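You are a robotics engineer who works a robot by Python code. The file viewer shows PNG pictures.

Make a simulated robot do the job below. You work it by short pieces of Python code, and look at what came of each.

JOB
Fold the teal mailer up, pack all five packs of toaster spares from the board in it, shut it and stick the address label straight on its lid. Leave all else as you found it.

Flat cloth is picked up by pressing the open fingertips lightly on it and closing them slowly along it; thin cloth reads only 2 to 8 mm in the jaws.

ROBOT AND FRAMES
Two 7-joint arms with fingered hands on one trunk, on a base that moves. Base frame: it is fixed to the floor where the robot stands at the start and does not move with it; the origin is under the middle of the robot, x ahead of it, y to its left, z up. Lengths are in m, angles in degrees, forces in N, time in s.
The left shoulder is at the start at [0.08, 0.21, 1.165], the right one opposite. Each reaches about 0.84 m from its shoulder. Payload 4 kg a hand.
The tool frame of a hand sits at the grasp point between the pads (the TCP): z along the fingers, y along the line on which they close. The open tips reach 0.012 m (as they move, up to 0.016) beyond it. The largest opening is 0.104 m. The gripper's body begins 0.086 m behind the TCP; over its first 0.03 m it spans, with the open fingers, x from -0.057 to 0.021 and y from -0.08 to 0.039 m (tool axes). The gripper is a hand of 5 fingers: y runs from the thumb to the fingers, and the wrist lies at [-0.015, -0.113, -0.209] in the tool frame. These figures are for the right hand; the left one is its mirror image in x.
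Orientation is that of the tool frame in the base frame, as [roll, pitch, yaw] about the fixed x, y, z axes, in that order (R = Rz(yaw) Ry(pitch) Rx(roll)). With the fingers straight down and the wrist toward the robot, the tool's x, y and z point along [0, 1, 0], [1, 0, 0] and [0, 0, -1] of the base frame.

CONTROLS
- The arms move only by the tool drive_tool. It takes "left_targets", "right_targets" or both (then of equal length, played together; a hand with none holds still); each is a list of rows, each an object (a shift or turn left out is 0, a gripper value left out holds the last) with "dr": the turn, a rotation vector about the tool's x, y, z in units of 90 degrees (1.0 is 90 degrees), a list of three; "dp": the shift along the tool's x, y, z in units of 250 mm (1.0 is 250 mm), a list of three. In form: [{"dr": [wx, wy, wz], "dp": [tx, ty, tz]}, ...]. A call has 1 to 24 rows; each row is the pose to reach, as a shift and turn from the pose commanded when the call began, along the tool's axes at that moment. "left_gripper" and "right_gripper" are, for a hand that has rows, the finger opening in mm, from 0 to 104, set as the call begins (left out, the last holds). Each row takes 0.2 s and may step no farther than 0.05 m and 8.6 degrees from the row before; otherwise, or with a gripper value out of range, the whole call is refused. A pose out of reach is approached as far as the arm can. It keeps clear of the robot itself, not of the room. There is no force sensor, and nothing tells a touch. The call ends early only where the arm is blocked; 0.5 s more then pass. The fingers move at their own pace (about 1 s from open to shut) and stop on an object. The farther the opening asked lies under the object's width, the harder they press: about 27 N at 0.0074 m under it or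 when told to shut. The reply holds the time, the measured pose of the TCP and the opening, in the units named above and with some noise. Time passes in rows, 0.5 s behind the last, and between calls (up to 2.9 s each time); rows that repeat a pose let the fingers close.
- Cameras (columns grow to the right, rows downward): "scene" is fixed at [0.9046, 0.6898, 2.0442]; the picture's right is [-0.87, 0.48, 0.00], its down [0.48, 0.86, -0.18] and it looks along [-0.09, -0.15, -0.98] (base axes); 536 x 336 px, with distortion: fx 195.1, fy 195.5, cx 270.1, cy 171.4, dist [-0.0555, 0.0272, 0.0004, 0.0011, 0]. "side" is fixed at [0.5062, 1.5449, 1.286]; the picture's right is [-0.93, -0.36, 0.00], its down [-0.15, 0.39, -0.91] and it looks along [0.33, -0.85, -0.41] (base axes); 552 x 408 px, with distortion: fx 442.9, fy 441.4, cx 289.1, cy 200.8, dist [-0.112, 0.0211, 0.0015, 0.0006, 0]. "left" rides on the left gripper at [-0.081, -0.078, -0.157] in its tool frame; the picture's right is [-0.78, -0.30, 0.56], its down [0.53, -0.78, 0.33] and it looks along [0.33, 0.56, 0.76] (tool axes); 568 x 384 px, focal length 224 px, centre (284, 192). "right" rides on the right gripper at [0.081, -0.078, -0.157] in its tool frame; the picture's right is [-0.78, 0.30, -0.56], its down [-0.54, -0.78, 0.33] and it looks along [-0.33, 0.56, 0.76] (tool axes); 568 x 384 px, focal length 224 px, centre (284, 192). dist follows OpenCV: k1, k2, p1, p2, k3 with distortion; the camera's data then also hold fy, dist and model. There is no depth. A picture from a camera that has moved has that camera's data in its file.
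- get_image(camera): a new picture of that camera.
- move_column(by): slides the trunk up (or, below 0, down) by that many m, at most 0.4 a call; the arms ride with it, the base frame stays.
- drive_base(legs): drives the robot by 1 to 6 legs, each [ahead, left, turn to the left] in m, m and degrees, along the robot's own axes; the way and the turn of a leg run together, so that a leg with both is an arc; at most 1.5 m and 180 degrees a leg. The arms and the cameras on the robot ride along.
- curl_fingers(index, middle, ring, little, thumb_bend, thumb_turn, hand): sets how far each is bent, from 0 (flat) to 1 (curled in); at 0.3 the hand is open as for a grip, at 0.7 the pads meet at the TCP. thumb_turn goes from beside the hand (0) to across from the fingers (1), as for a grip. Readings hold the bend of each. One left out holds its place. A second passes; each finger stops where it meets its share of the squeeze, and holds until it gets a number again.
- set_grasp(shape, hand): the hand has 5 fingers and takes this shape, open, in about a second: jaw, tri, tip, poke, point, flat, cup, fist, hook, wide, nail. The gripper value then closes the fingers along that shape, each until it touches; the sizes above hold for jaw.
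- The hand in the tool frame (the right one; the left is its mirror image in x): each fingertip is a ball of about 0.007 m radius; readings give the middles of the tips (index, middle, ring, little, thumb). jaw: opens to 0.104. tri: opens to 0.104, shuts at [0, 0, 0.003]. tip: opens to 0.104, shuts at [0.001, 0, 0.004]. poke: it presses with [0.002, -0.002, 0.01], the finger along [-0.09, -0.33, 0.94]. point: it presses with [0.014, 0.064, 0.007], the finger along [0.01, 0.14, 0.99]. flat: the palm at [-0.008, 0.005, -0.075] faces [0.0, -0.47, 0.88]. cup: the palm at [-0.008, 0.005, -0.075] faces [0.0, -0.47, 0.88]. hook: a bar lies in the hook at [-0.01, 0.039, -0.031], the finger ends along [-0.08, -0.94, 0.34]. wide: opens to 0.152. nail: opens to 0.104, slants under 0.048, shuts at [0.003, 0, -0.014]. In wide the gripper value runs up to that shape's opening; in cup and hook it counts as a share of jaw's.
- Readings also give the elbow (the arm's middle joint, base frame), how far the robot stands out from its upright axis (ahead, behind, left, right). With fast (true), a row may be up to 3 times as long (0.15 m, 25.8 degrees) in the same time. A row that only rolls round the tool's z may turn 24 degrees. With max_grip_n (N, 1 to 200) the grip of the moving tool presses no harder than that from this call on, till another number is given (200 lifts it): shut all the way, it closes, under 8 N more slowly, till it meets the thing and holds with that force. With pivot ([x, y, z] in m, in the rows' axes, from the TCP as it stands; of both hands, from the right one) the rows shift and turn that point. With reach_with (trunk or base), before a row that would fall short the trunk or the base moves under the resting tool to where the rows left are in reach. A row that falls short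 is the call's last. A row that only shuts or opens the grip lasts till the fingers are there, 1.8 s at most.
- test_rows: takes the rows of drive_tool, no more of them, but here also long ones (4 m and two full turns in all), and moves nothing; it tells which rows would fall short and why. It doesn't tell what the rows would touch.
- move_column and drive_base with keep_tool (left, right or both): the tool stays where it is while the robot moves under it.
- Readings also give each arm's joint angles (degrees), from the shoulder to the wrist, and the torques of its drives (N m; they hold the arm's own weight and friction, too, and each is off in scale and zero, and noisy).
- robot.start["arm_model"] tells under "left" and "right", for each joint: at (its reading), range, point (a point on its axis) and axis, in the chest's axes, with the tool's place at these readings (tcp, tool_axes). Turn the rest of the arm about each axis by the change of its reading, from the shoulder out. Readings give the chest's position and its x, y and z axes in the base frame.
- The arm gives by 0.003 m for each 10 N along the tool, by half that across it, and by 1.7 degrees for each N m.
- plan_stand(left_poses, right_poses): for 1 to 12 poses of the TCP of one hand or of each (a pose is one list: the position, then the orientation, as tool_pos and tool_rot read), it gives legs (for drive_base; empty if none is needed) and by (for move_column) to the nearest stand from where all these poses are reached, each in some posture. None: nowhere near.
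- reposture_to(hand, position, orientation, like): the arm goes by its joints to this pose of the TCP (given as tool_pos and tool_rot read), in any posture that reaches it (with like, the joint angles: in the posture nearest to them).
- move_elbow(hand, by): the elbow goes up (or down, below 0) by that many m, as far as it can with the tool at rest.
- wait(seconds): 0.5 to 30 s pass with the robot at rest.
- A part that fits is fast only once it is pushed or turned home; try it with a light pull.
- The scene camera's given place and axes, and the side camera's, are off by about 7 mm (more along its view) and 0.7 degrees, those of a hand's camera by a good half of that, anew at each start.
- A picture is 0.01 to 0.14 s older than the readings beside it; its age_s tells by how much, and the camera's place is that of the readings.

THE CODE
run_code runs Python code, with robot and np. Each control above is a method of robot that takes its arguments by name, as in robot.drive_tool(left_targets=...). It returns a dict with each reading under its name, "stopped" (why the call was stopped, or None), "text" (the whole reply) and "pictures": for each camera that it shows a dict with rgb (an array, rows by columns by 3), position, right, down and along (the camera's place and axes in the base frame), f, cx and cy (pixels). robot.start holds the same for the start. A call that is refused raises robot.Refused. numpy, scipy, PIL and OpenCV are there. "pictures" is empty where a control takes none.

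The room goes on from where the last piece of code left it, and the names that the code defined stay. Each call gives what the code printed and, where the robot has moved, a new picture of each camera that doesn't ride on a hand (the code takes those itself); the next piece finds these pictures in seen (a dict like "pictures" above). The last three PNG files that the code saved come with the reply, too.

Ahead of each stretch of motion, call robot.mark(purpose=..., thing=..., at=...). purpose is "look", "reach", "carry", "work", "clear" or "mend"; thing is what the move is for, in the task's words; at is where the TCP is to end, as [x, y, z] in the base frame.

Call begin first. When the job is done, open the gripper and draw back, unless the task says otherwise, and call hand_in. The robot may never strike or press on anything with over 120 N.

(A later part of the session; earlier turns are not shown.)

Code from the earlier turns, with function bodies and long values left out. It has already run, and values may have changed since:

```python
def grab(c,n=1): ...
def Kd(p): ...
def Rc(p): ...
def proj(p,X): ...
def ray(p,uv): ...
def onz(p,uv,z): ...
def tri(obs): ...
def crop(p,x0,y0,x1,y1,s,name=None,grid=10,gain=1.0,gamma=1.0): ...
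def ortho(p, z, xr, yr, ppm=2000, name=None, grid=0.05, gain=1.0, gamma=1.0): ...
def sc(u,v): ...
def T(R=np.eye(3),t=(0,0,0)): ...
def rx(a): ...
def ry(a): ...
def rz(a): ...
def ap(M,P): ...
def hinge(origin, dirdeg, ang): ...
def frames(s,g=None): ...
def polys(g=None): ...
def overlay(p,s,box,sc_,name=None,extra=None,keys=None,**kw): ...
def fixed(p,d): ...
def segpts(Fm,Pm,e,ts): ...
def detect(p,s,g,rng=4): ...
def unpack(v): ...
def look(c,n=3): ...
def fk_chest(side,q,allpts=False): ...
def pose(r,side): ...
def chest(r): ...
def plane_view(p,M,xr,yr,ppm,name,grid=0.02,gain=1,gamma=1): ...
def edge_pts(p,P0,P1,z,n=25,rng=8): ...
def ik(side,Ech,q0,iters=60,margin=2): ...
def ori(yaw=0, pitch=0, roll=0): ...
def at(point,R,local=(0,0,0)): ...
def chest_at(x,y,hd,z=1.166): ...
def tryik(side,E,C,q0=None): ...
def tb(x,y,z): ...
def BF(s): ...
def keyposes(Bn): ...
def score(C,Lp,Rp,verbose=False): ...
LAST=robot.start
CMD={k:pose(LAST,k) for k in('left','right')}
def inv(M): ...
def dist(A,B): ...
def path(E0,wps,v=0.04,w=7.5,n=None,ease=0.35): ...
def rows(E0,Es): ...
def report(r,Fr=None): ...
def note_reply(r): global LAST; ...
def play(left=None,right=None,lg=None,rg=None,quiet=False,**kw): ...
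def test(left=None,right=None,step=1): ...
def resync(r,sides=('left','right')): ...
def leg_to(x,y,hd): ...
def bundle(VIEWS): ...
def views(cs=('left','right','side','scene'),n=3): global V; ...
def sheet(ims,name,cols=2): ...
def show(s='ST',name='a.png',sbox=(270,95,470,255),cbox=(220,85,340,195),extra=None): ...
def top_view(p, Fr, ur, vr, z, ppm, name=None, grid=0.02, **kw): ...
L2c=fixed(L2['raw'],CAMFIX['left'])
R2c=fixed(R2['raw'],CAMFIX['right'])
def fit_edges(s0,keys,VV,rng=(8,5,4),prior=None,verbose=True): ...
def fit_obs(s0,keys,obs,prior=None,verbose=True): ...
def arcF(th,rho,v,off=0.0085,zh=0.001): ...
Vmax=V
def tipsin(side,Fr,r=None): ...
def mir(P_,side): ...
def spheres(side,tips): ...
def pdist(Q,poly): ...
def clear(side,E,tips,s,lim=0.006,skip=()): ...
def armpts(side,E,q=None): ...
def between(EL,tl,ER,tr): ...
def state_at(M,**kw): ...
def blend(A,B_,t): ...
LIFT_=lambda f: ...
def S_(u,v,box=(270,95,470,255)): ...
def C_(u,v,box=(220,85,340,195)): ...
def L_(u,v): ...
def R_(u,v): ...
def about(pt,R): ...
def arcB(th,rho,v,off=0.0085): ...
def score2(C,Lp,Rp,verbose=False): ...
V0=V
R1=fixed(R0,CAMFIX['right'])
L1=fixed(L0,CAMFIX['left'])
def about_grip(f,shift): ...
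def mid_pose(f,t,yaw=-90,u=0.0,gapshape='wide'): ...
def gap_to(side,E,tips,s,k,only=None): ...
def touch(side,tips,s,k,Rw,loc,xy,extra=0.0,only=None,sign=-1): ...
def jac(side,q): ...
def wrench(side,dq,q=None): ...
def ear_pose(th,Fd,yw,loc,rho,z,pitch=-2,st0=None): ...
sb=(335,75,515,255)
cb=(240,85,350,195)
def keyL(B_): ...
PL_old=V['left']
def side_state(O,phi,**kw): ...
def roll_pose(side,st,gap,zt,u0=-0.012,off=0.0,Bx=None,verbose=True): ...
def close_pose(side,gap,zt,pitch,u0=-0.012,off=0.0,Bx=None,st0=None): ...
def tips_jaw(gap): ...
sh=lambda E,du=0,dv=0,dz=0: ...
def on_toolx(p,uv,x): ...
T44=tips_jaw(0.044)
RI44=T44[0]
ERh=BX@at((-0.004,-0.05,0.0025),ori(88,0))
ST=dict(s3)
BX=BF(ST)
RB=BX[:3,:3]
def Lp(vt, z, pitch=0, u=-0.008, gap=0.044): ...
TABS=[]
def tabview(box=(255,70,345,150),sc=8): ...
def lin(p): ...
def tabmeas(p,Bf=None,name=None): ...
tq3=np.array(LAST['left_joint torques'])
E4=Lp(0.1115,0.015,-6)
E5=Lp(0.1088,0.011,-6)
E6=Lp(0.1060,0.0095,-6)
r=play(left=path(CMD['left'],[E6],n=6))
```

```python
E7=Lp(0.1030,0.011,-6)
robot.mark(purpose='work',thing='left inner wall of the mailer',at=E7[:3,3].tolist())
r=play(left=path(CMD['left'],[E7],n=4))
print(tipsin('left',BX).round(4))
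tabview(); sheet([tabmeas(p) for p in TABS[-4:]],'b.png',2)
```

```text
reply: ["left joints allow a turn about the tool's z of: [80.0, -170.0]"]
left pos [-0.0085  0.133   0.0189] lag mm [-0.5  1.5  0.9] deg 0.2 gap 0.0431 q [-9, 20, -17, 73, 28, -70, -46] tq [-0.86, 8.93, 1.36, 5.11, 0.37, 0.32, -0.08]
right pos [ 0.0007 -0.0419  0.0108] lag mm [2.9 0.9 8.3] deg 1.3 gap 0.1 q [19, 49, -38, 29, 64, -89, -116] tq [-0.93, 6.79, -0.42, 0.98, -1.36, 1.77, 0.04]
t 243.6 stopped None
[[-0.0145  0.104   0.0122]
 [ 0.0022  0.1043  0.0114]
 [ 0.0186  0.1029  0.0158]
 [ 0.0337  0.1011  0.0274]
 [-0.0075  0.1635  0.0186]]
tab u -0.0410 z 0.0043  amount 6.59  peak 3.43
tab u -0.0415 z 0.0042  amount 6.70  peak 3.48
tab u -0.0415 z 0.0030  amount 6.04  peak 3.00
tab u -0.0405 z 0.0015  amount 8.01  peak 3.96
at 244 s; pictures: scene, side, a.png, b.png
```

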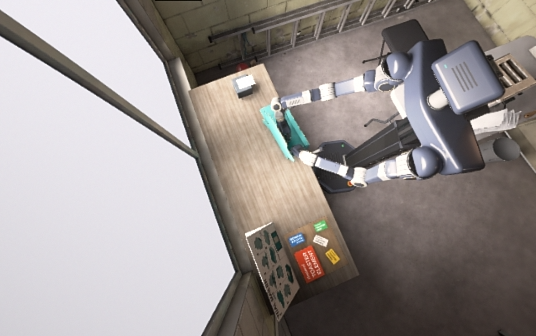

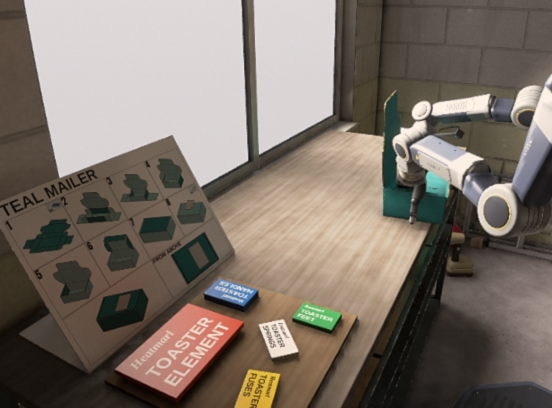

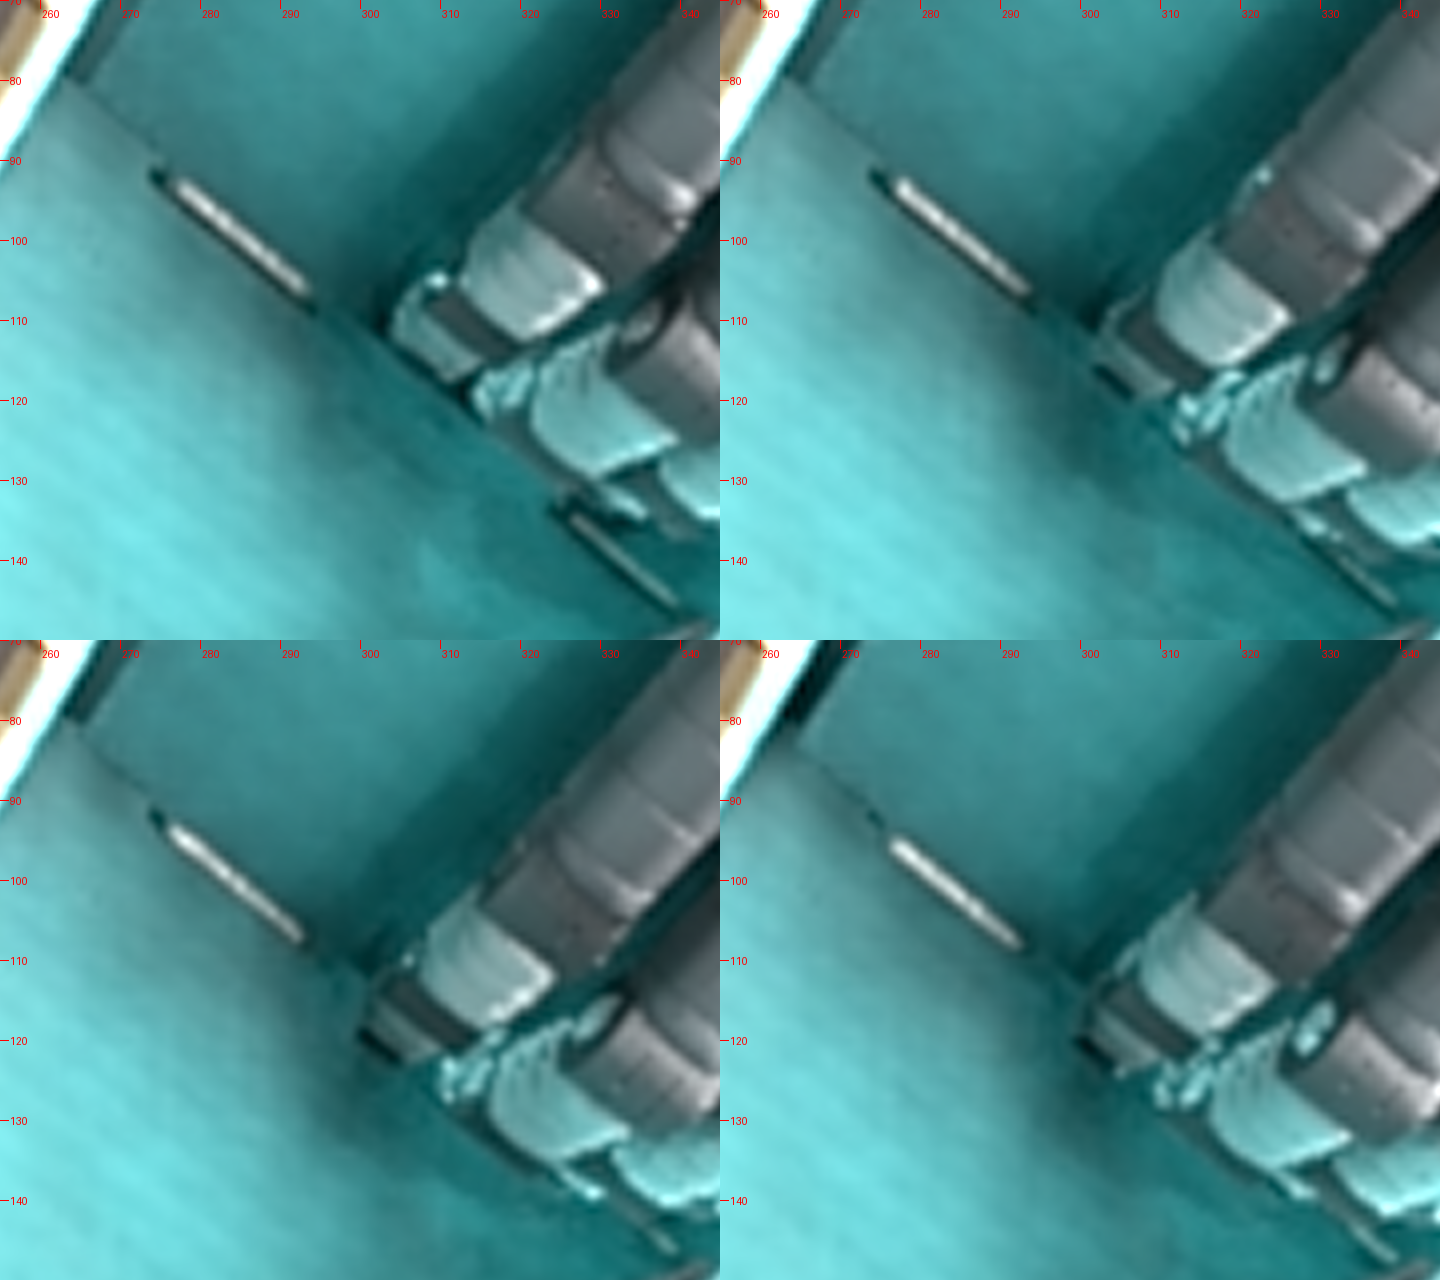

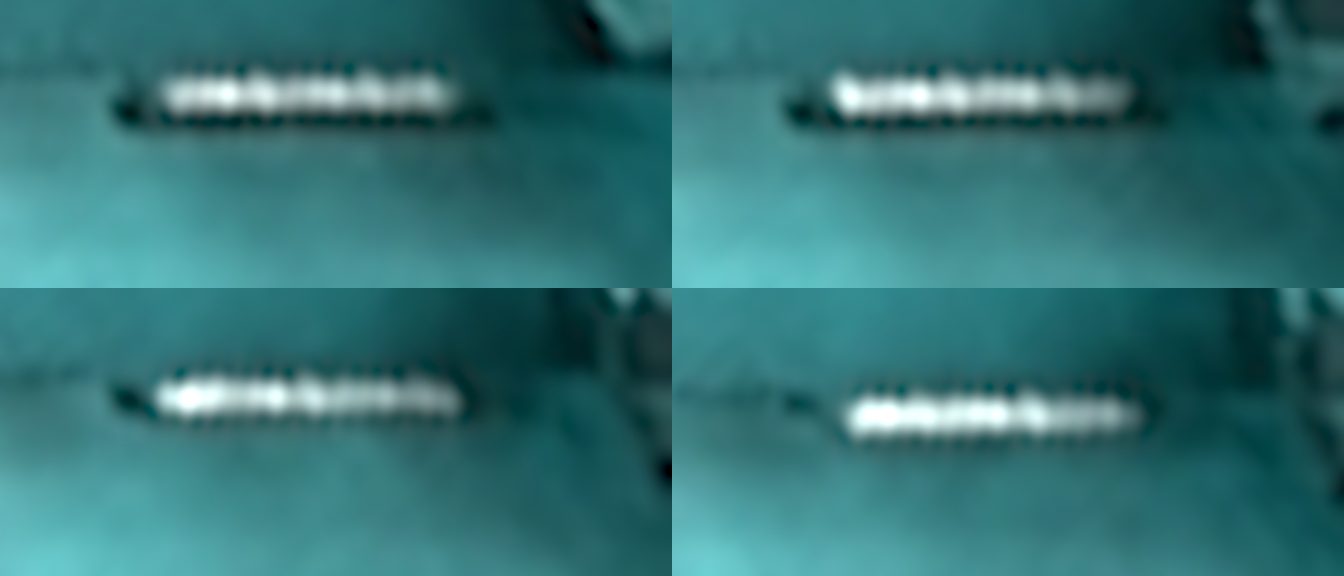

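```python
E8=Lp(0.1100,0.019,-4)
robot.mark(purpose='work',thing='left inner wall of the mailer',at=E8[:3,3].tolist())
r=play(left=path(CMD['left'],[E8],n=3),max_grip_n=12)
r=robot.curl_fingers(thumb_bend=0.8,hand='left'); note_reply(r); report(r,BX)
print(tipsin('left',BX).round(4),r['left_bend'])
tabview(); sheet([tabmeas(p) for p in TABS[-2:]],'b.png',2)
```

```text
reply: ["left joints allow a turn about the tool's z of: [100.0, -180.0]"]
left pos [-0.0093  0.1381  0.0257] lag mm [-1.3 -0.6  0.7] deg 0.2 gap 0.0455 q [-8, 18, -17, 76, 29, -70, -48] tq [0.18, 9.08, 2.04, 5.95, 0.15, 0.04, -0.13]
right pos [ 0.0008 -0.042   0.0107] lag mm [3.  0.8 8.2] deg 1.3 gap 0.1 q [19, 49, -38, 29, 64, -89, -116] tq [-0.59, 6.72, -0.44, 1.0, -1.47, 1.86, 0.04]
t 244.7 stopped None
left pos [-0.0093  0.1384  0.0258] lag mm [-1.3 -0.3  0.8] deg 0.2 gap 0.0084 q [-8, 18, -17, 76, 29, -70, -48] tq [0.89, 8.3, 1.93, 6.31, 0.27, 0.2, -0.18]
right pos [ 0.0008 -0.0419  0.0108] lag mm [3.  0.9 8.3] deg 1.3 gap 0.1 q [19, 49, -38, 29, 64, -89, -116] tq [-0.85, 6.9, -0.43, 0.72, -1.37, 1.83, 0.02]
t 246.0 stopped None
[[-0.0145  0.1079  0.0194]
 [ 0.0024  0.1091  0.0196]
 [ 0.0188  0.1085  0.0235]
 [ 0.0328  0.1067  0.0353]
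 [-0.0145  0.1308  0.0289]] [0.53, 0.52, 0.53, 0.53, 0.79, 1.0]
tab u -0.0405 z 0.0015  amount 8.01  peak 3.96
tab u -0.0415 z 0.0042  amount 6.81  peak 3.53
at 246 s; pictures: scene, side, a.png, b.png
```

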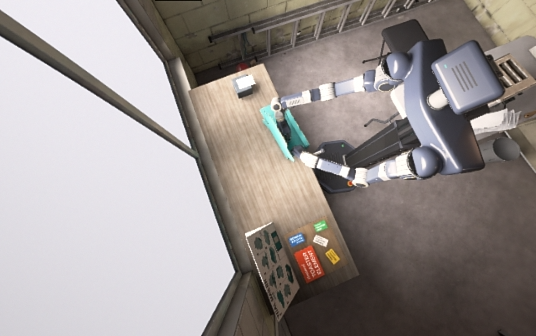

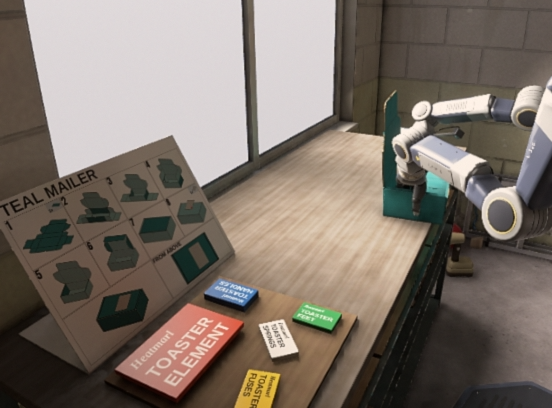

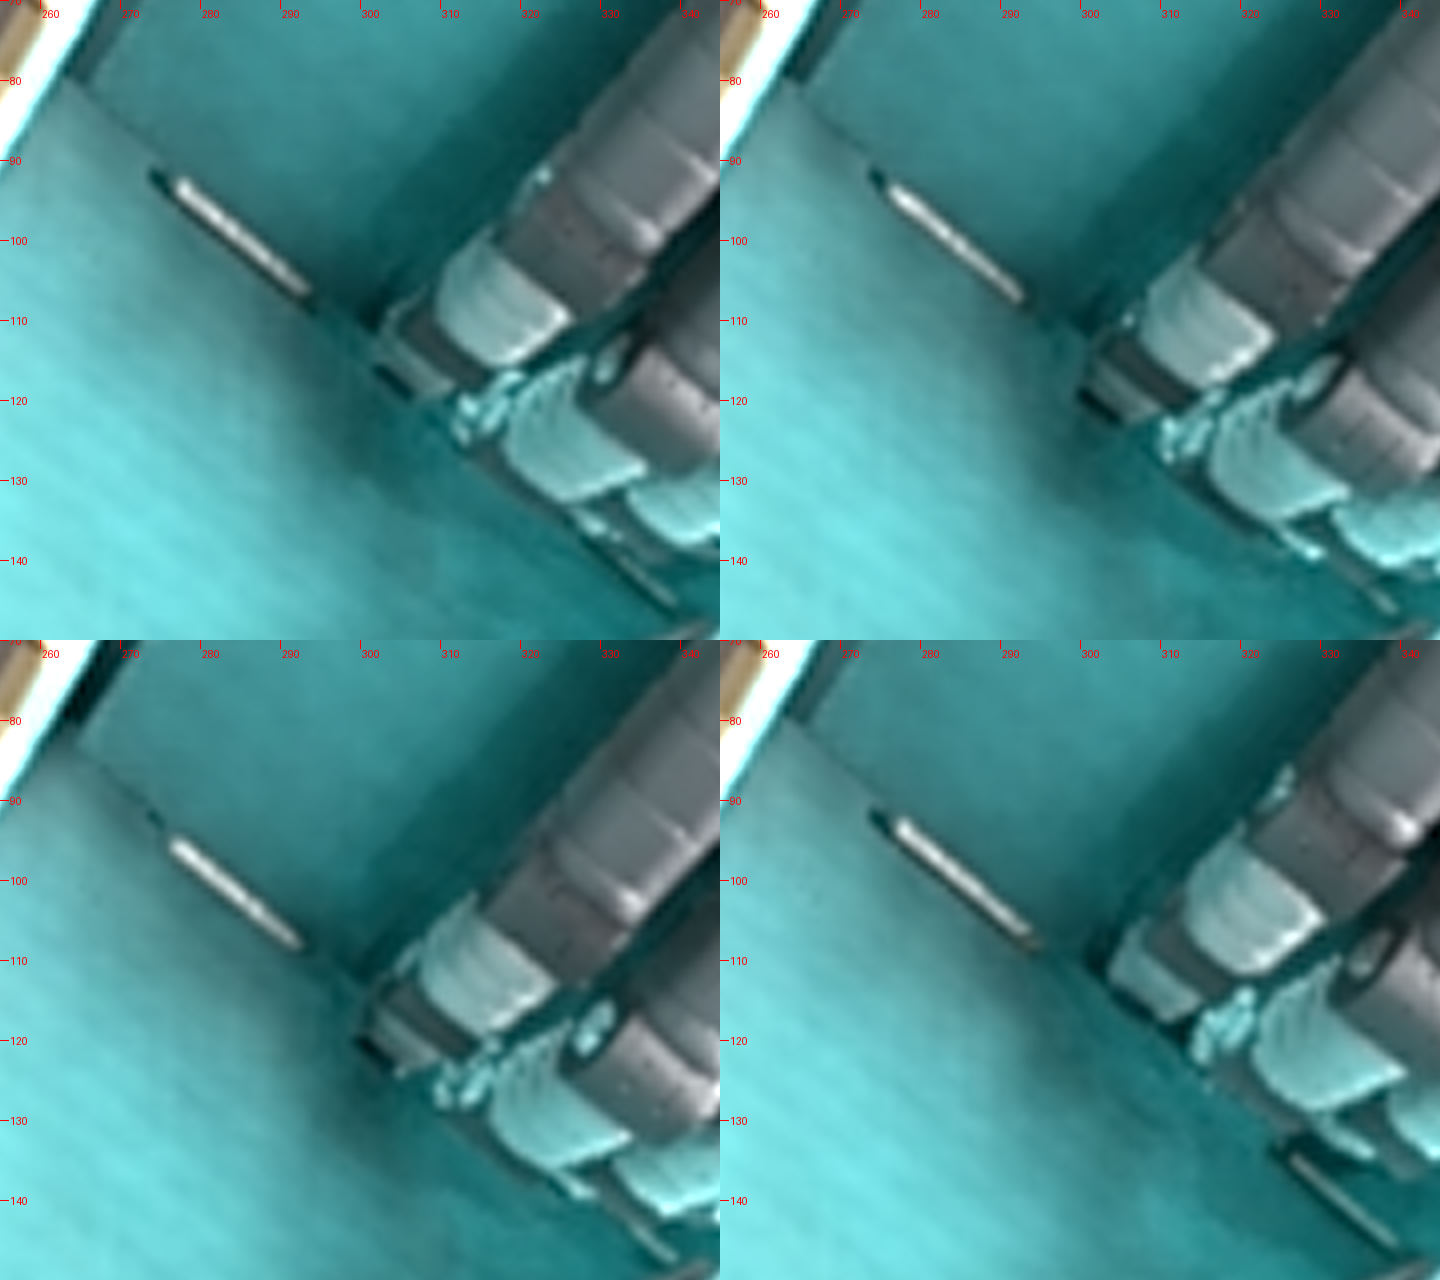

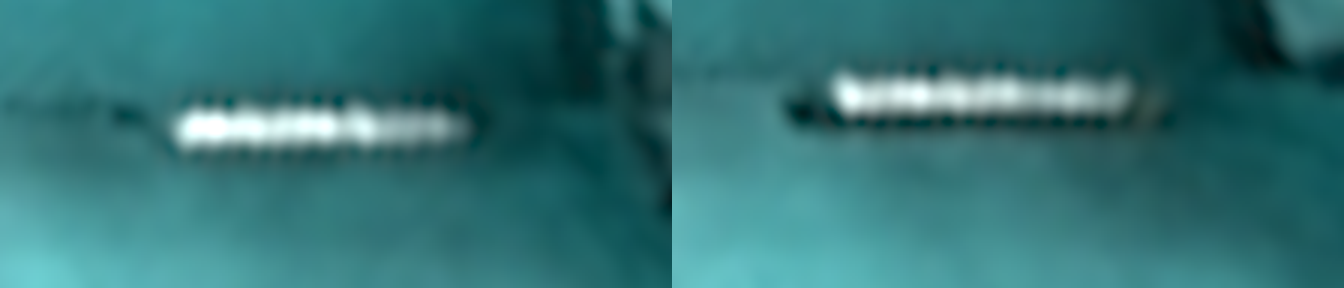

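```python
views(n=8)
sheet([crop(V['right'],285,0,335,50,16,grid=5,gain=1.3,gamma=0.8),crop(V['left'],300,90,390,180,9,grid=5,gain=1.3)],'a.png')
show(dict(ST,SL=65,IL=115),'b.png',sb,cb)
```

```text
at 246 s; pictures: a.png, b.png
```

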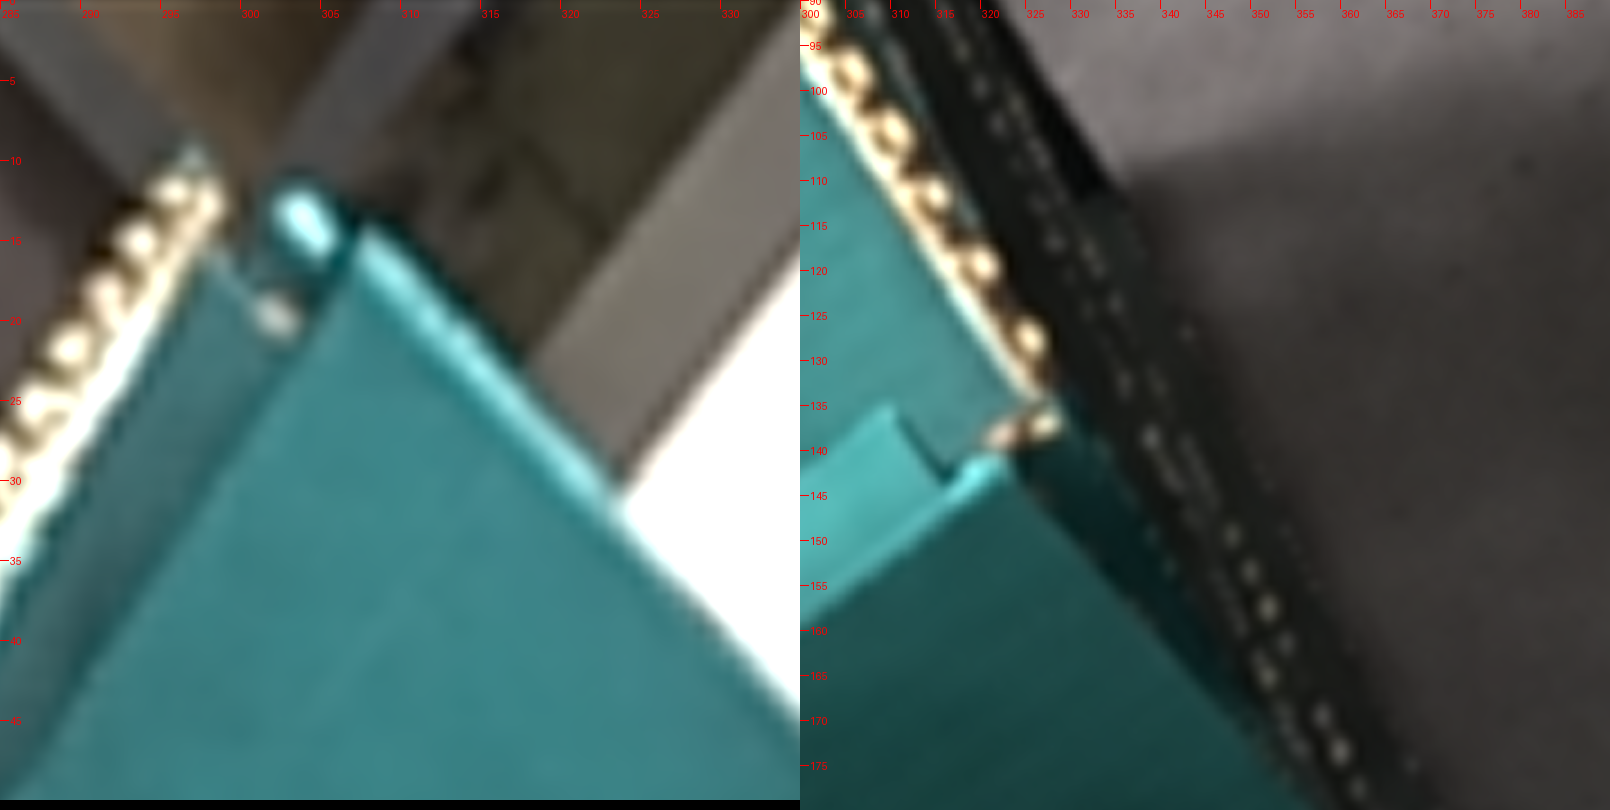

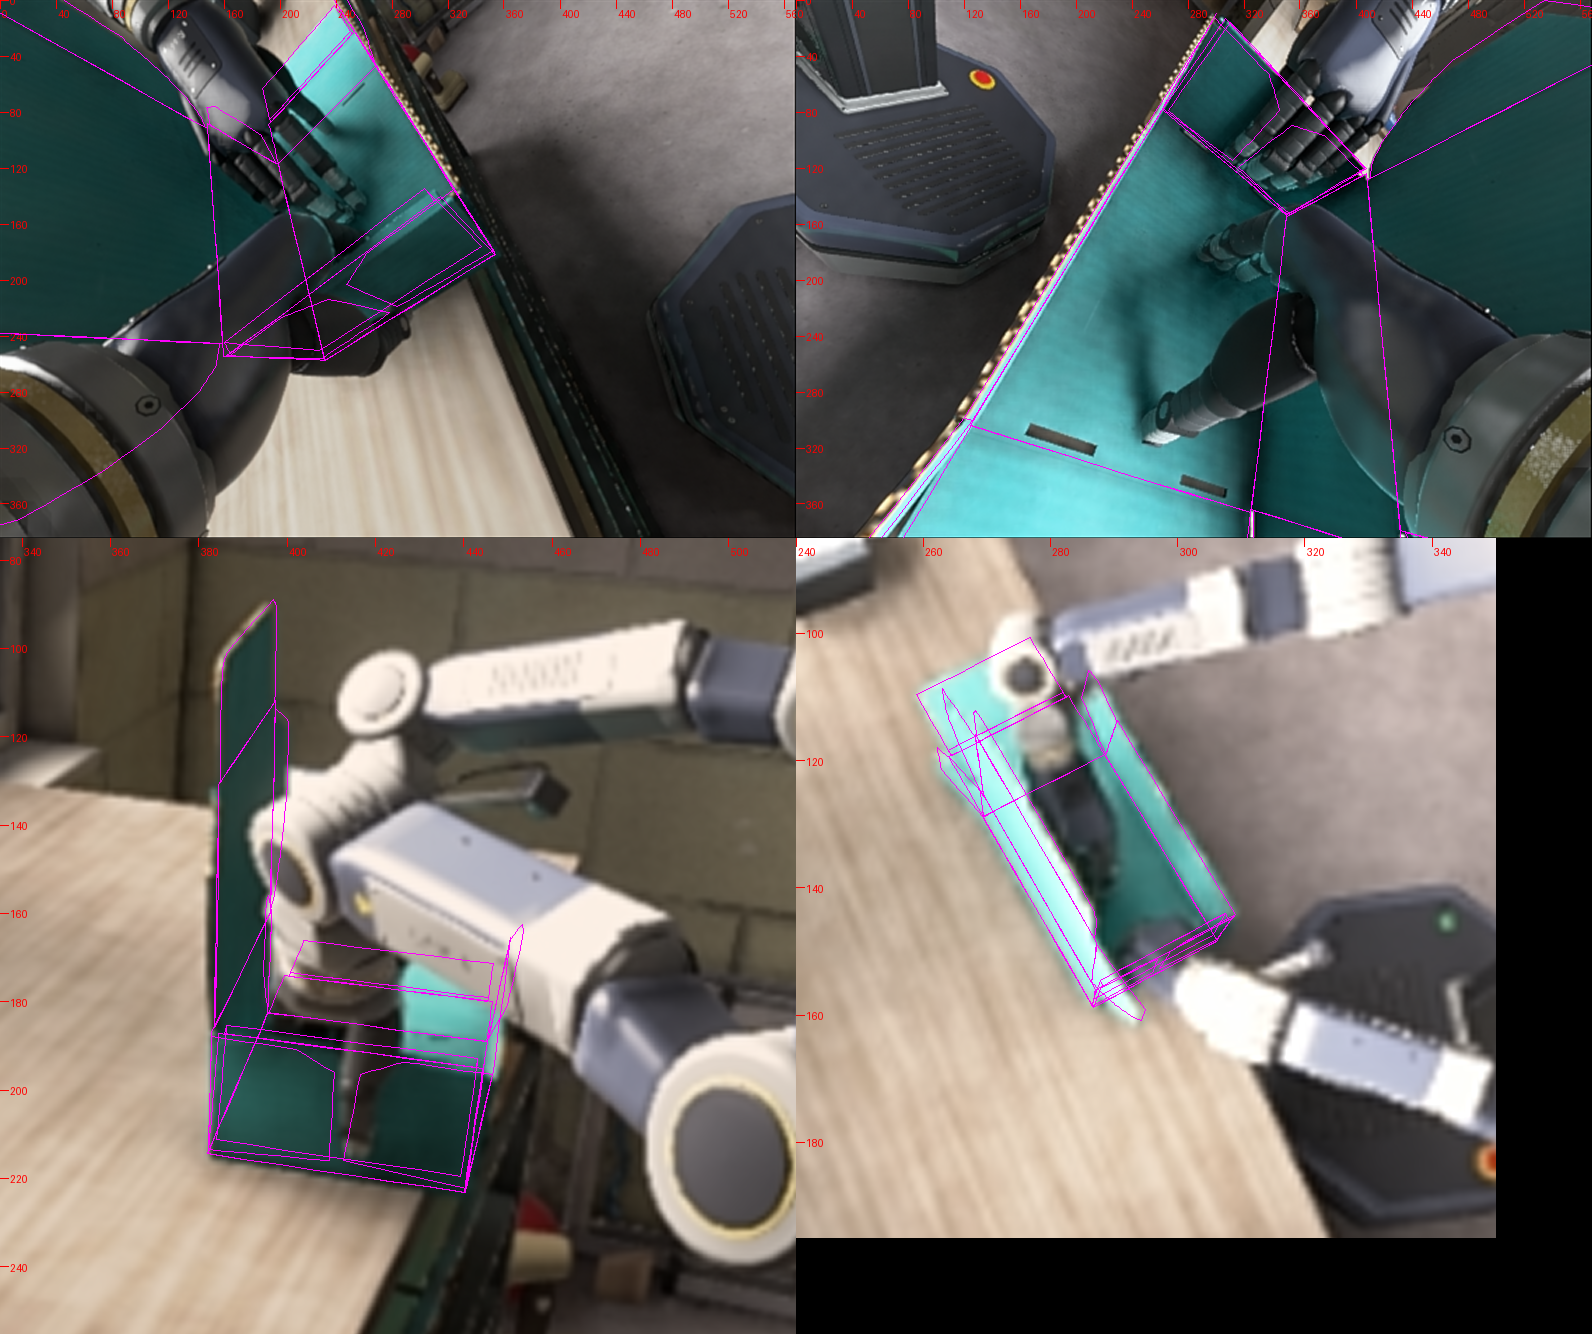

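```python
for nm,a,b in (('spine inner',(307.8,14.0),(309.8,135.0)),('outer top',(302.8,12.2),(322.3,141.2)),('ear top',(302.3,19.8),(322.3,138.6)),('F top corner',(297.5,11),(328,136))):
    t=tri([(V['right'],a),(V['left'],b)]); P_=t[0] if isinstance(t,tuple) else t
    print(nm,ap(inv(BX),P_).round(4),t[1] if isinstance(t,tuple) else '')
ERs=BX@at((-0.050,0.1165,0.104),ori(6,28),RI44)
E_up=sh(ERh,-0.008,0,0.105)
E_mid=BX@at((-0.06,0.0,0.135),ori(45,14),RI44)
E_pre=BX@at((-0.062,0.095,0.118),ori(10,26),RI44)
pp=path(CMD['right'],[sh(ERh,0,0,0.03),E_up,E_mid,E_pre,ERs],v=[0.02,0.04,0.04,0.04,0.012],w=8.2)
TL=np.array(mir(LAST['left_fingertips'],'left'))
for E in pp: print(ap(inv(BX),E[:3,3]).round(3),clear('right',E,T44,dict(ST,SL=90,IL=90),lim=0.012),between(CMD['left'],T44,E,T44))
test(right=pp)
```

```text
spine inner [[-0.0753  0.1174  0.0831]] [array([-0.1, -0.1]), array([-0.2,  0.1])]
outer top [[-0.0793  0.1236  0.0791]] [array([-0., -0.]), array([-0.1,  0. ])]
ear top [[-0.0779  0.1195  0.0758]] [array([-1.7, -1.4]), array([-2.6,  1.7])]
F top corner [[-0.0835  0.1217  0.0773]] [array([-0., -0.]), array([-0.,  0.])]
[[-0.002 -0.043  0.011]] base/middleT:-3 base/indexT:-2 base/thumbT:-2 table/middleT:0 table/indexT:0 table/thumbT:1 base/ringT:1 L middle1 - R middle1 56 mm
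[[-0.002 -0.043  0.026]]  L middle1 - R middle1 55 mm
[[-0.003 -0.043  0.052]]  L middle1 - R middle1 61 mm
[[-0.007 -0.043  0.092]]  L middle1 - R middle1 81 mm
[[-0.012 -0.043  0.11 ]]  L middle1 - R middle1 92 mm
[[-0.022 -0.042  0.117]]  L middle1 - R indexT 97 mm
[[-0.035 -0.04   0.123]]  L middle1 - R indexT 101 mm
[[-0.05  -0.037  0.127]]  L index1 - R indexT 105 mm
[[-0.063 -0.032  0.13 ]]  L index1 - R indexT 107 mm
[[-0.074 -0.027  0.131]]  L index1 - R indexT 107 mm
[[-0.078 -0.019  0.131]]  L palm - R indexT 102 mm
[[-0.082  0.003  0.127]]  L palm - R indexT 85 mm
[[-0.085  0.032  0.122]]  L palm - R indexT 63 mm
[[-0.087  0.059  0.116]]  L palm - R indexT 43 mm
[[-0.088  0.08   0.11 ]]  L palm - R indexT 32 mm
[[-0.088  0.091  0.106]]  L palm - R indexT 27 mm
[[-0.085  0.099  0.101]]  L palm - R indexT 21 mm
[[-0.081  0.104  0.097]]  L palm - R indexT 16 mm
[[-0.077  0.108  0.094]] F/thumbT:11 L palm - R indexT 12 mm
right every row is in reach
right fingertips at the last pose, as now bent (base frame): [[0.557, 0.467, 0.877], [0.56, 0.451, 0.879], [0.56, 0.434, 0.882], [0.551, 0.417, 0.898], [0.456, 0.45, 0.826]]
at 246 s; pictures: scene, side
```

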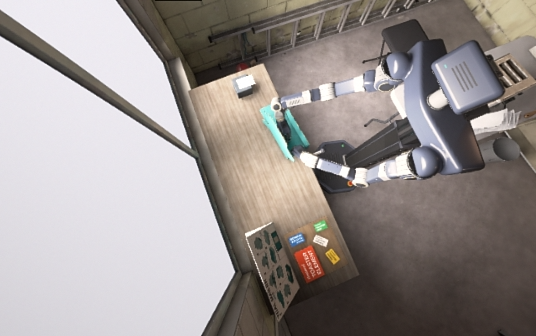

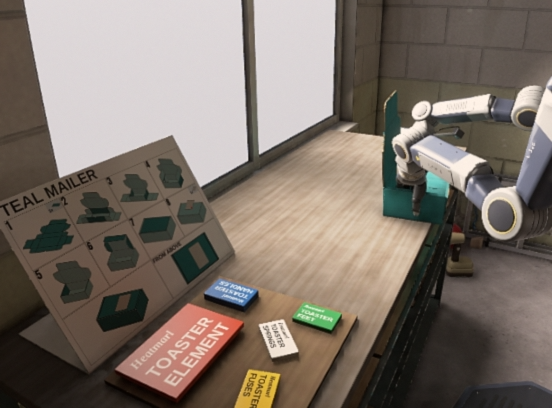

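```python
ERs=BX@at((-0.054,0.1170,0.101),ori(6,28),RI44)
pp=path(CMD['right'],[sh(ERh,0,0,0.03),E_up,E_mid,E_pre,ERs],v=[0.02,0.04,0.04,0.04,0.012],w=8.2)
robot.mark(purpose='reach',thing='spine of the left wall',at=ERs[:3,3].tolist())
play(right=pp[:4],quiet=True)
r=play(right=pp[4:],rg=44,max_grip_n=200)
print(tipsin('right',BX).round(4)); print(tipsin('left',BX).round(4),r['left_bend'])
views(n=6)
pts=ap(BX,[(-0.0753,0.1174,0.0831),(-0.0793,0.1236,0.0791),(-0.054,0.1174,0.0831)])
sheet([overlay(V['left'],None,(240,70,360,190),6.5,extra=pts,gain=1.4),overlay(V['right'],None,(230,150,350,270),6.5,extra=pts,gain=1.6)],'a.png')
```

```text
reply: ["right joints allow a turn about the tool's z of: [280.0, -80.0]"]
reply: ["right joints allow a turn about the tool's z of: [0.0, -290.0]"]
left pos [-0.0076  0.1391  0.0247] lag mm [ 0.4  0.4 -0.3] deg 0.1 gap 0.0074 q [-8, 18, -17, 76, 29, -70, -48] tq [-0.36, 8.38, 1.39, 6.08, 0.48, 0.5, -0.12]
right pos [-0.0815  0.1086  0.0904] lag mm [-0.9  0.5 -0.1] deg 0.2 gap 0.0422 q [25, -30, -22, 110, 46, -35, -67] tq [-0.8, -1.04, -0.95, 8.24, 0.83, 0.79, 0.15]
t 251.3 stopped None
[[-0.0547  0.1174  0.1004]
 [-0.0533  0.1004  0.1009]
 [-0.0525  0.0848  0.1043]
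 [-0.0541  0.0687  0.1165]
 [-0.1062  0.1058  0.0739]]
[[-0.0128  0.1085  0.0184]
 [ 0.0042  0.1083  0.0195]
 [ 0.0204  0.1083  0.0223]
 [ 0.0346  0.1074  0.0342]
 [-0.0113  0.129   0.0278]] [0.52, 0.52, 0.52, 0.53, 0.8, 1.0]
at 251 s; pictures: scene, side, a.png
```

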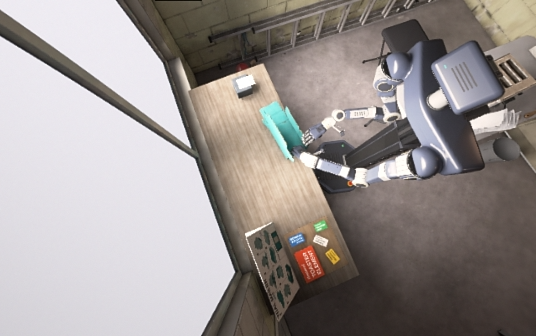

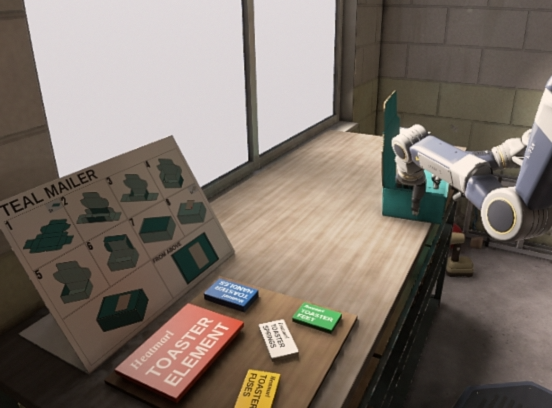

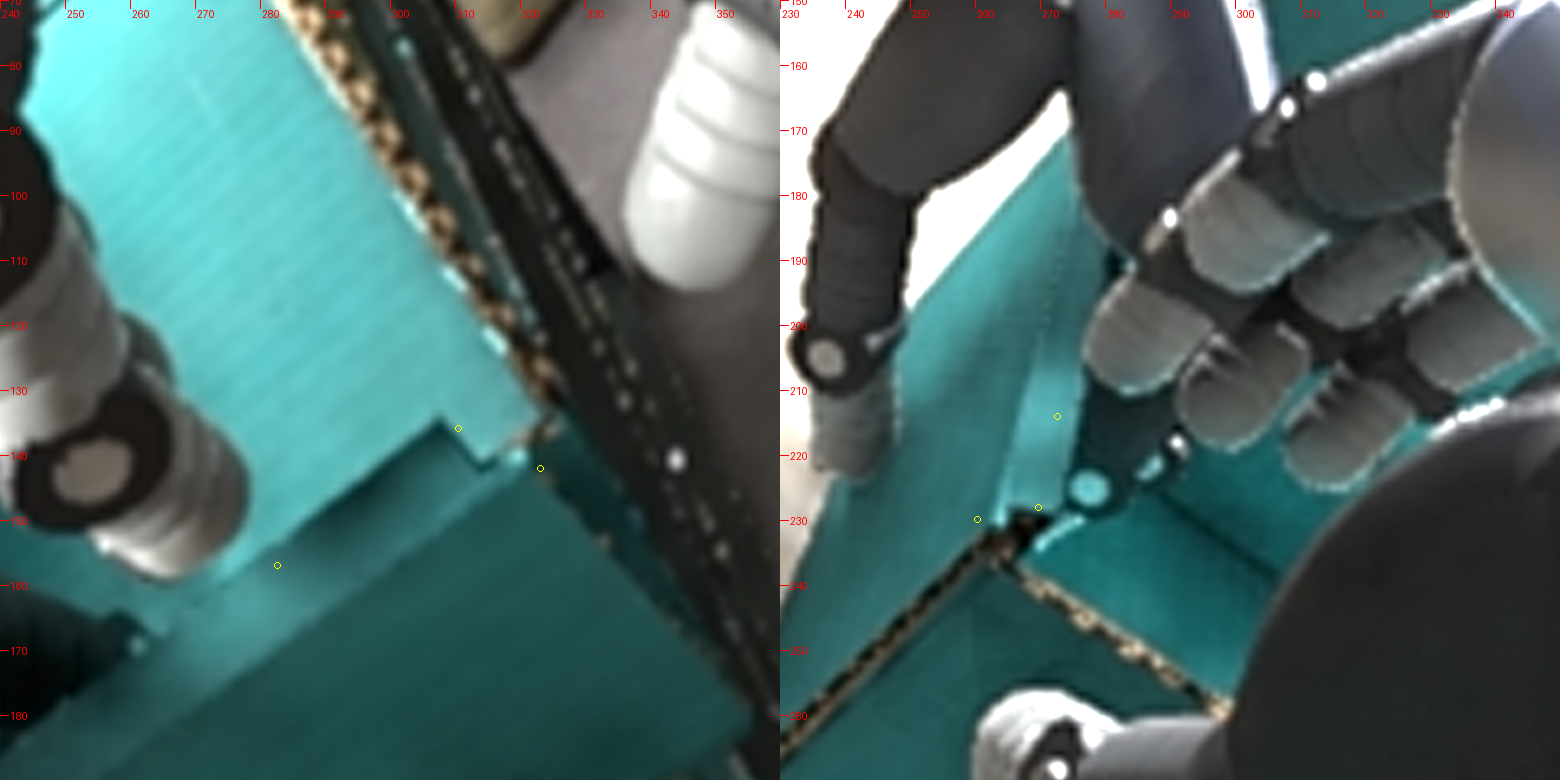

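```python
t=tri([(V['right'],(273,228)),(V['left'],(307.5,134))]); print(ap(inv(BX),t[0]).round(4),t[1])
t=tri([(V['right'],(284,203)),(V['left'],(267,147))]); print('finger',ap(inv(BX),t[0]).round(4),t[1])
tq0=np.array(LAST['right_joint torques'])
ERp=sh(ERs,-0.002,-0.0022,-0.023)
robot.mark(purpose='work',thing='spine of the left wall',at=ERp[:3,3].tolist())
r=play(right=path(CMD['right'],[sh(ERs,0,-0.0025,-0.009),ERp],v=[0.006,0.004]))
print(tipsin('right',BX).round(4)); print(tipsin('left',BX).round(4),r['left_bend'])
print(RB.T@wrench('right',np.array(r['right_joint torques'])-tq0)[0][:3])
views(n=6)
sheet([overlay(V['left'],None,(240,70,360,190),6.5,extra=pts,gain=1.4),overlay(V['right'],None,(230,150,350,270),6.5,extra=pts,gain=1.6)],'a.png')
```

```text
[[-0.0744  0.1153  0.0842]] [array([-0.5,  0. ]), array([-0.5, -0.5])]
finger [[-0.0532  0.117   0.0988]] [array([-0.5,  0.1]), array([-0.6, -0.6])]
reply: ["right joints allow a turn about the tool's z of: [0.0, -180.0]"]
left pos [-0.0081  0.1392  0.0245] lag mm [-0.1  0.5 -0.5] deg 0.3 gap 0.0075 q [-8, 18, -17, 76, 29, -70, -48] tq [-1.14, 8.22, 1.15, 6.3, 0.9, 0.15, -0.05]
right pos [-0.0838  0.1051  0.0776] lag mm [-1.2 -0.8 10.1] deg 1.6 gap 0.0446 q [22, -30, -18, 107, 55, -32, -74] tq [-0.81, -3.03, 0.19, -0.6, -1.21, -0.61, -0.07]
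t 253.0 stopped None
[[-0.0559  0.1139  0.0898]
 [-0.0559  0.0968  0.0888]
 [-0.0552  0.0811  0.092 ]
 [-0.0572  0.065   0.1041]
 [-0.108   0.1025  0.0605]]
[[-0.0133  0.1087  0.0181]
 [ 0.0037  0.1084  0.0193]
 [ 0.0196  0.1081  0.0212]
 [ 0.034   0.1075  0.0341]
 [-0.0111  0.1282  0.0276]] [0.52, 0.52, 0.52, 0.53, 0.8, 1.0]
[-11.6894   2.3716  20.0716]
at 253 s; pictures: scene, side, a.png
```

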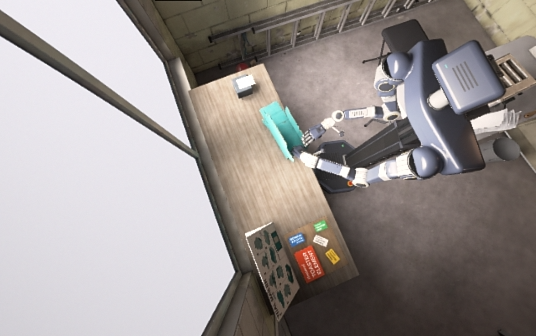

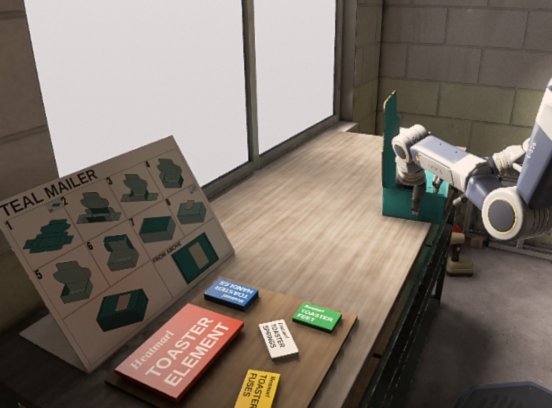

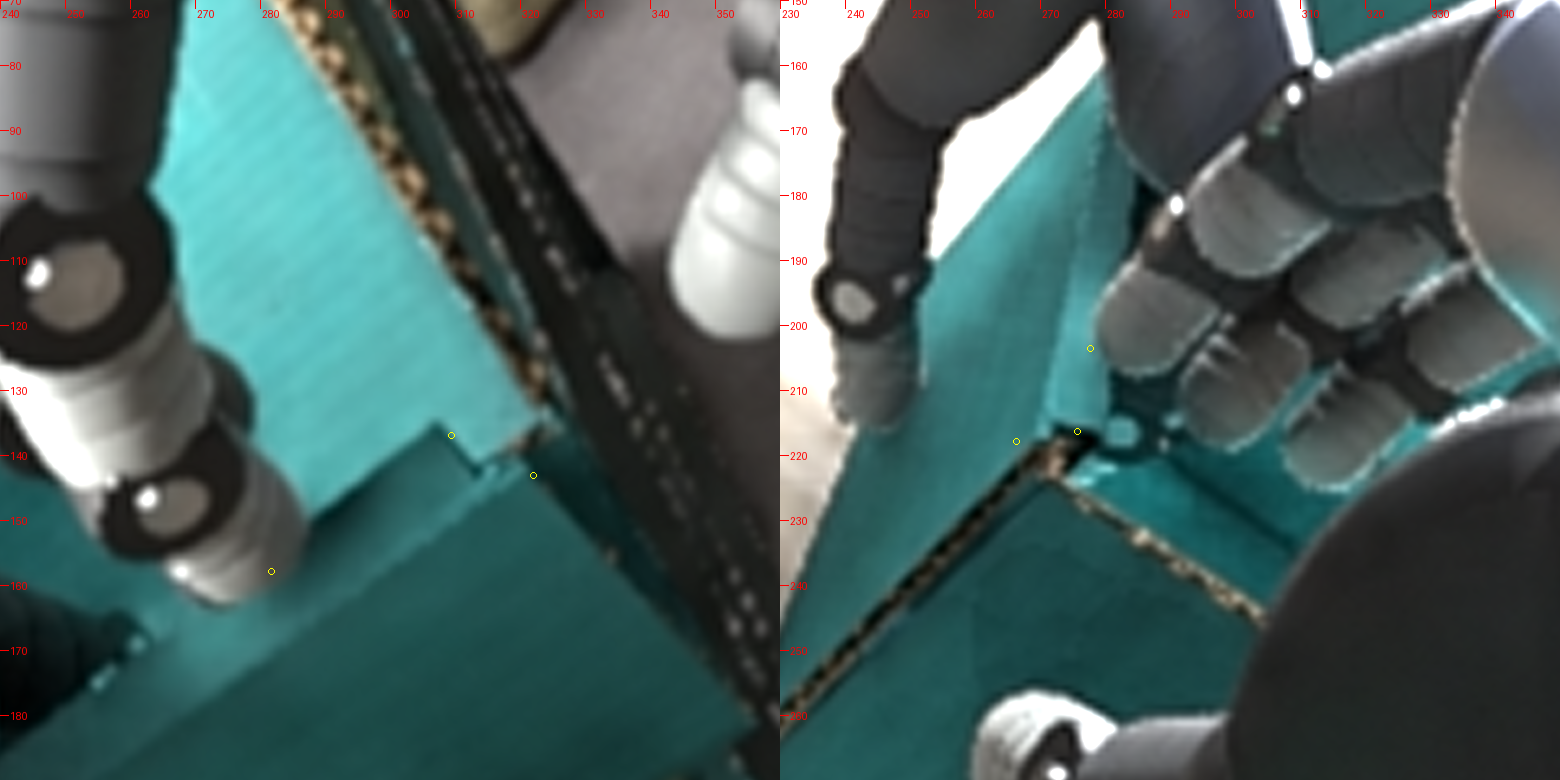

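```python
SP=[]
def spview():
    pl=look('left',6); pr=look('right',6); SP.append((pl,pr))
    ims=[]
    for a,b in SP[-3:]:
        ims+=[crop(a,280,120,340,165,9,gain=1.5),crop(b,250,195,310,240,9,gain=1.8)]
    sheet(ims,'a.png')
SP.append((V['left'],V['right']))
robot.mark(purpose='work',thing='left inner wall of the mailer',at=CMD['left'][:3,3].tolist())
r=robot.curl_fingers(index=0.495,middle=0.495,ring=0.495,little=0.495,hand='left'); note_reply(r)
print(tipsin('left',BX).round(4),r['left_bend']); print(tipsin('right',BX)[0].round(4))
spview()
r=play(right=path(CMD['right'],[sh(ERp,0.001,0,0.008)],n=5))
print(tipsin('right',BX).round(4)); print(tipsin('left',BX).round(4),r['left_bend'])
print(RB.T@wrench('right',np.array(r['right_joint torques'])-tq0)[0][:3])
spview()
```

```text
[[-0.0147  0.1075  0.0174]
 [ 0.002   0.1079  0.0179]
 [ 0.0195  0.1086  0.0219]
 [ 0.0325  0.1019  0.0335]
 [-0.0121  0.1286  0.0288]] [0.5, 0.5, 0.51, 0.49, 0.82, 1.0]
[-0.0537  0.1143  0.0882]
reply: ["right joints allow a turn about the tool's z of: [0.0, -290.0]"]
left pos [-0.008   0.1401  0.0242] lag mm [-0.   1.4 -0.8] deg 0.4 gap 0.0088 q [-8, 18, -17, 76, 29, -71, -48] tq [-1.09, 10.07, 1.3, 5.91, 1.02, 1.02, -0.02]
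right pos [-0.0811  0.1049  0.0795] lag mm [ 0.5 -1.   4. ] deg 0.6 gap 0.0418 q [23, -30, -20, 108, 51, -33, -71] tq [-0.25, -2.32, -0.57, 4.32, -0.35, -0.69, 0.14]
t 255.8 stopped None
[[-0.0561  0.1137  0.0895]
 [-0.053   0.0966  0.0902]
 [-0.0523  0.0809  0.0935]
 [-0.0541  0.0648  0.1057]
 [-0.1056  0.1022  0.0628]]
[[-0.0145  0.1068  0.0169]
 [ 0.0028  0.1063  0.018 ]
 [ 0.0203  0.105   0.0202]
 [ 0.0349  0.102   0.0334]
 [-0.012   0.1284  0.0295]] [0.49, 0.49, 0.49, 0.49, 0.82, 1.0]
[-6.6717  1.2548  4.3685]
at 256 s; pictures: scene, side, a.png
```

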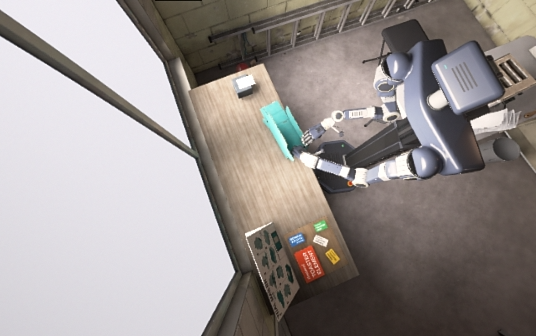

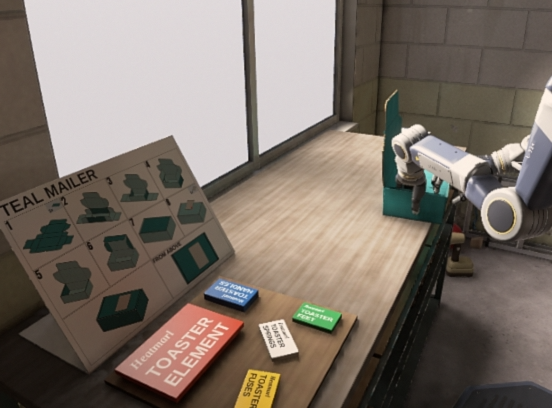

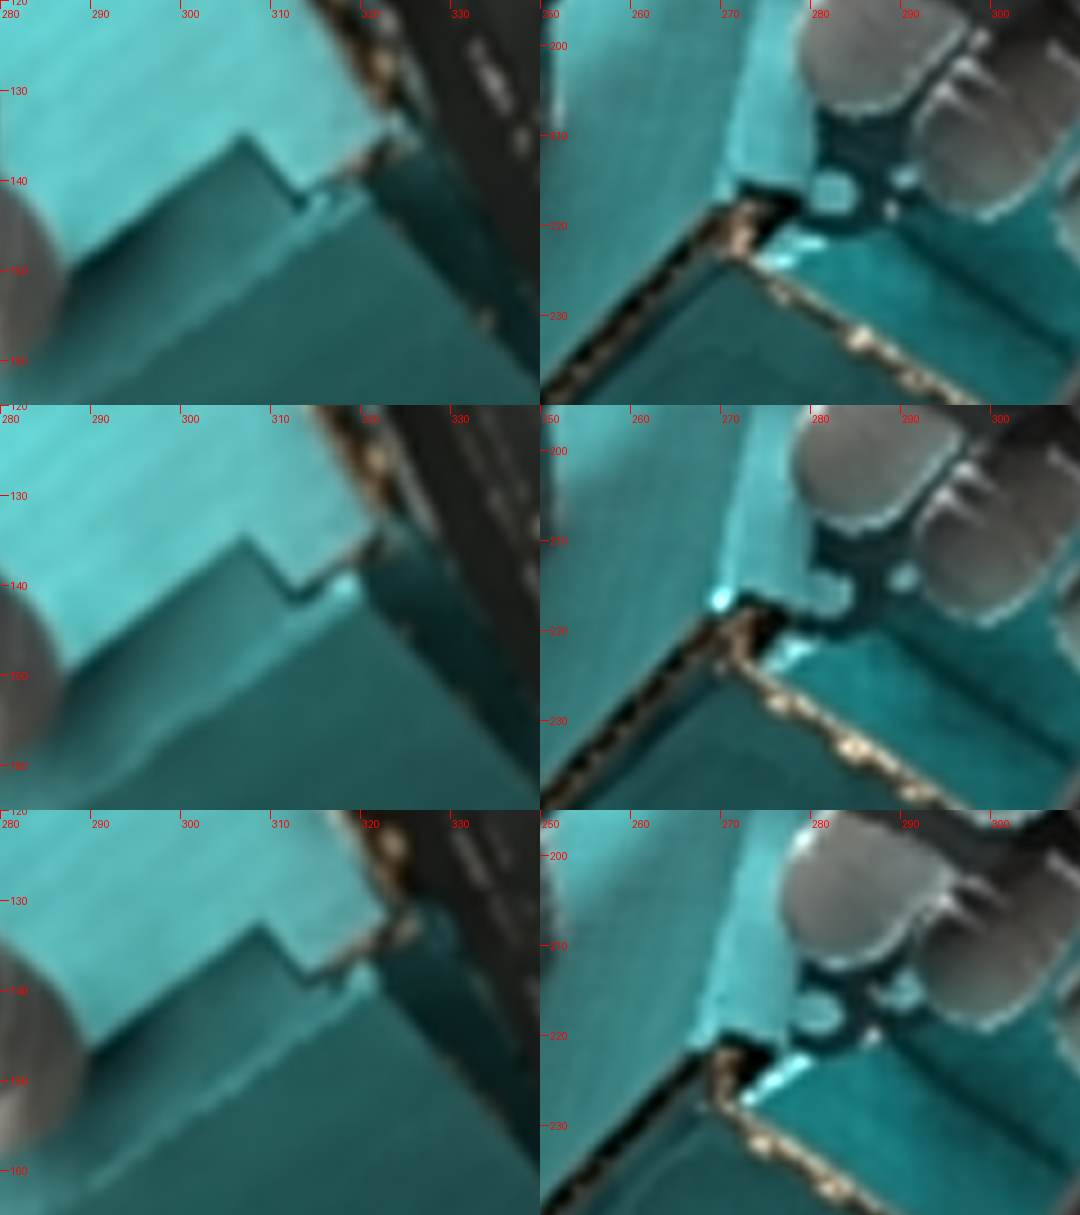

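```python
sheet([crop(p,0,0,568,384,1.4,grid=40) for p in (PL_old,V0['left'],V0['right'],Vmax['right'])],'a.png')
sheet([crop(p,0,0,568,384,1.4,grid=40) for p in (L2c,R2c,L1,R1)],'b.png')
```

```text
at 256 s; pictures: a.png, b.png
```

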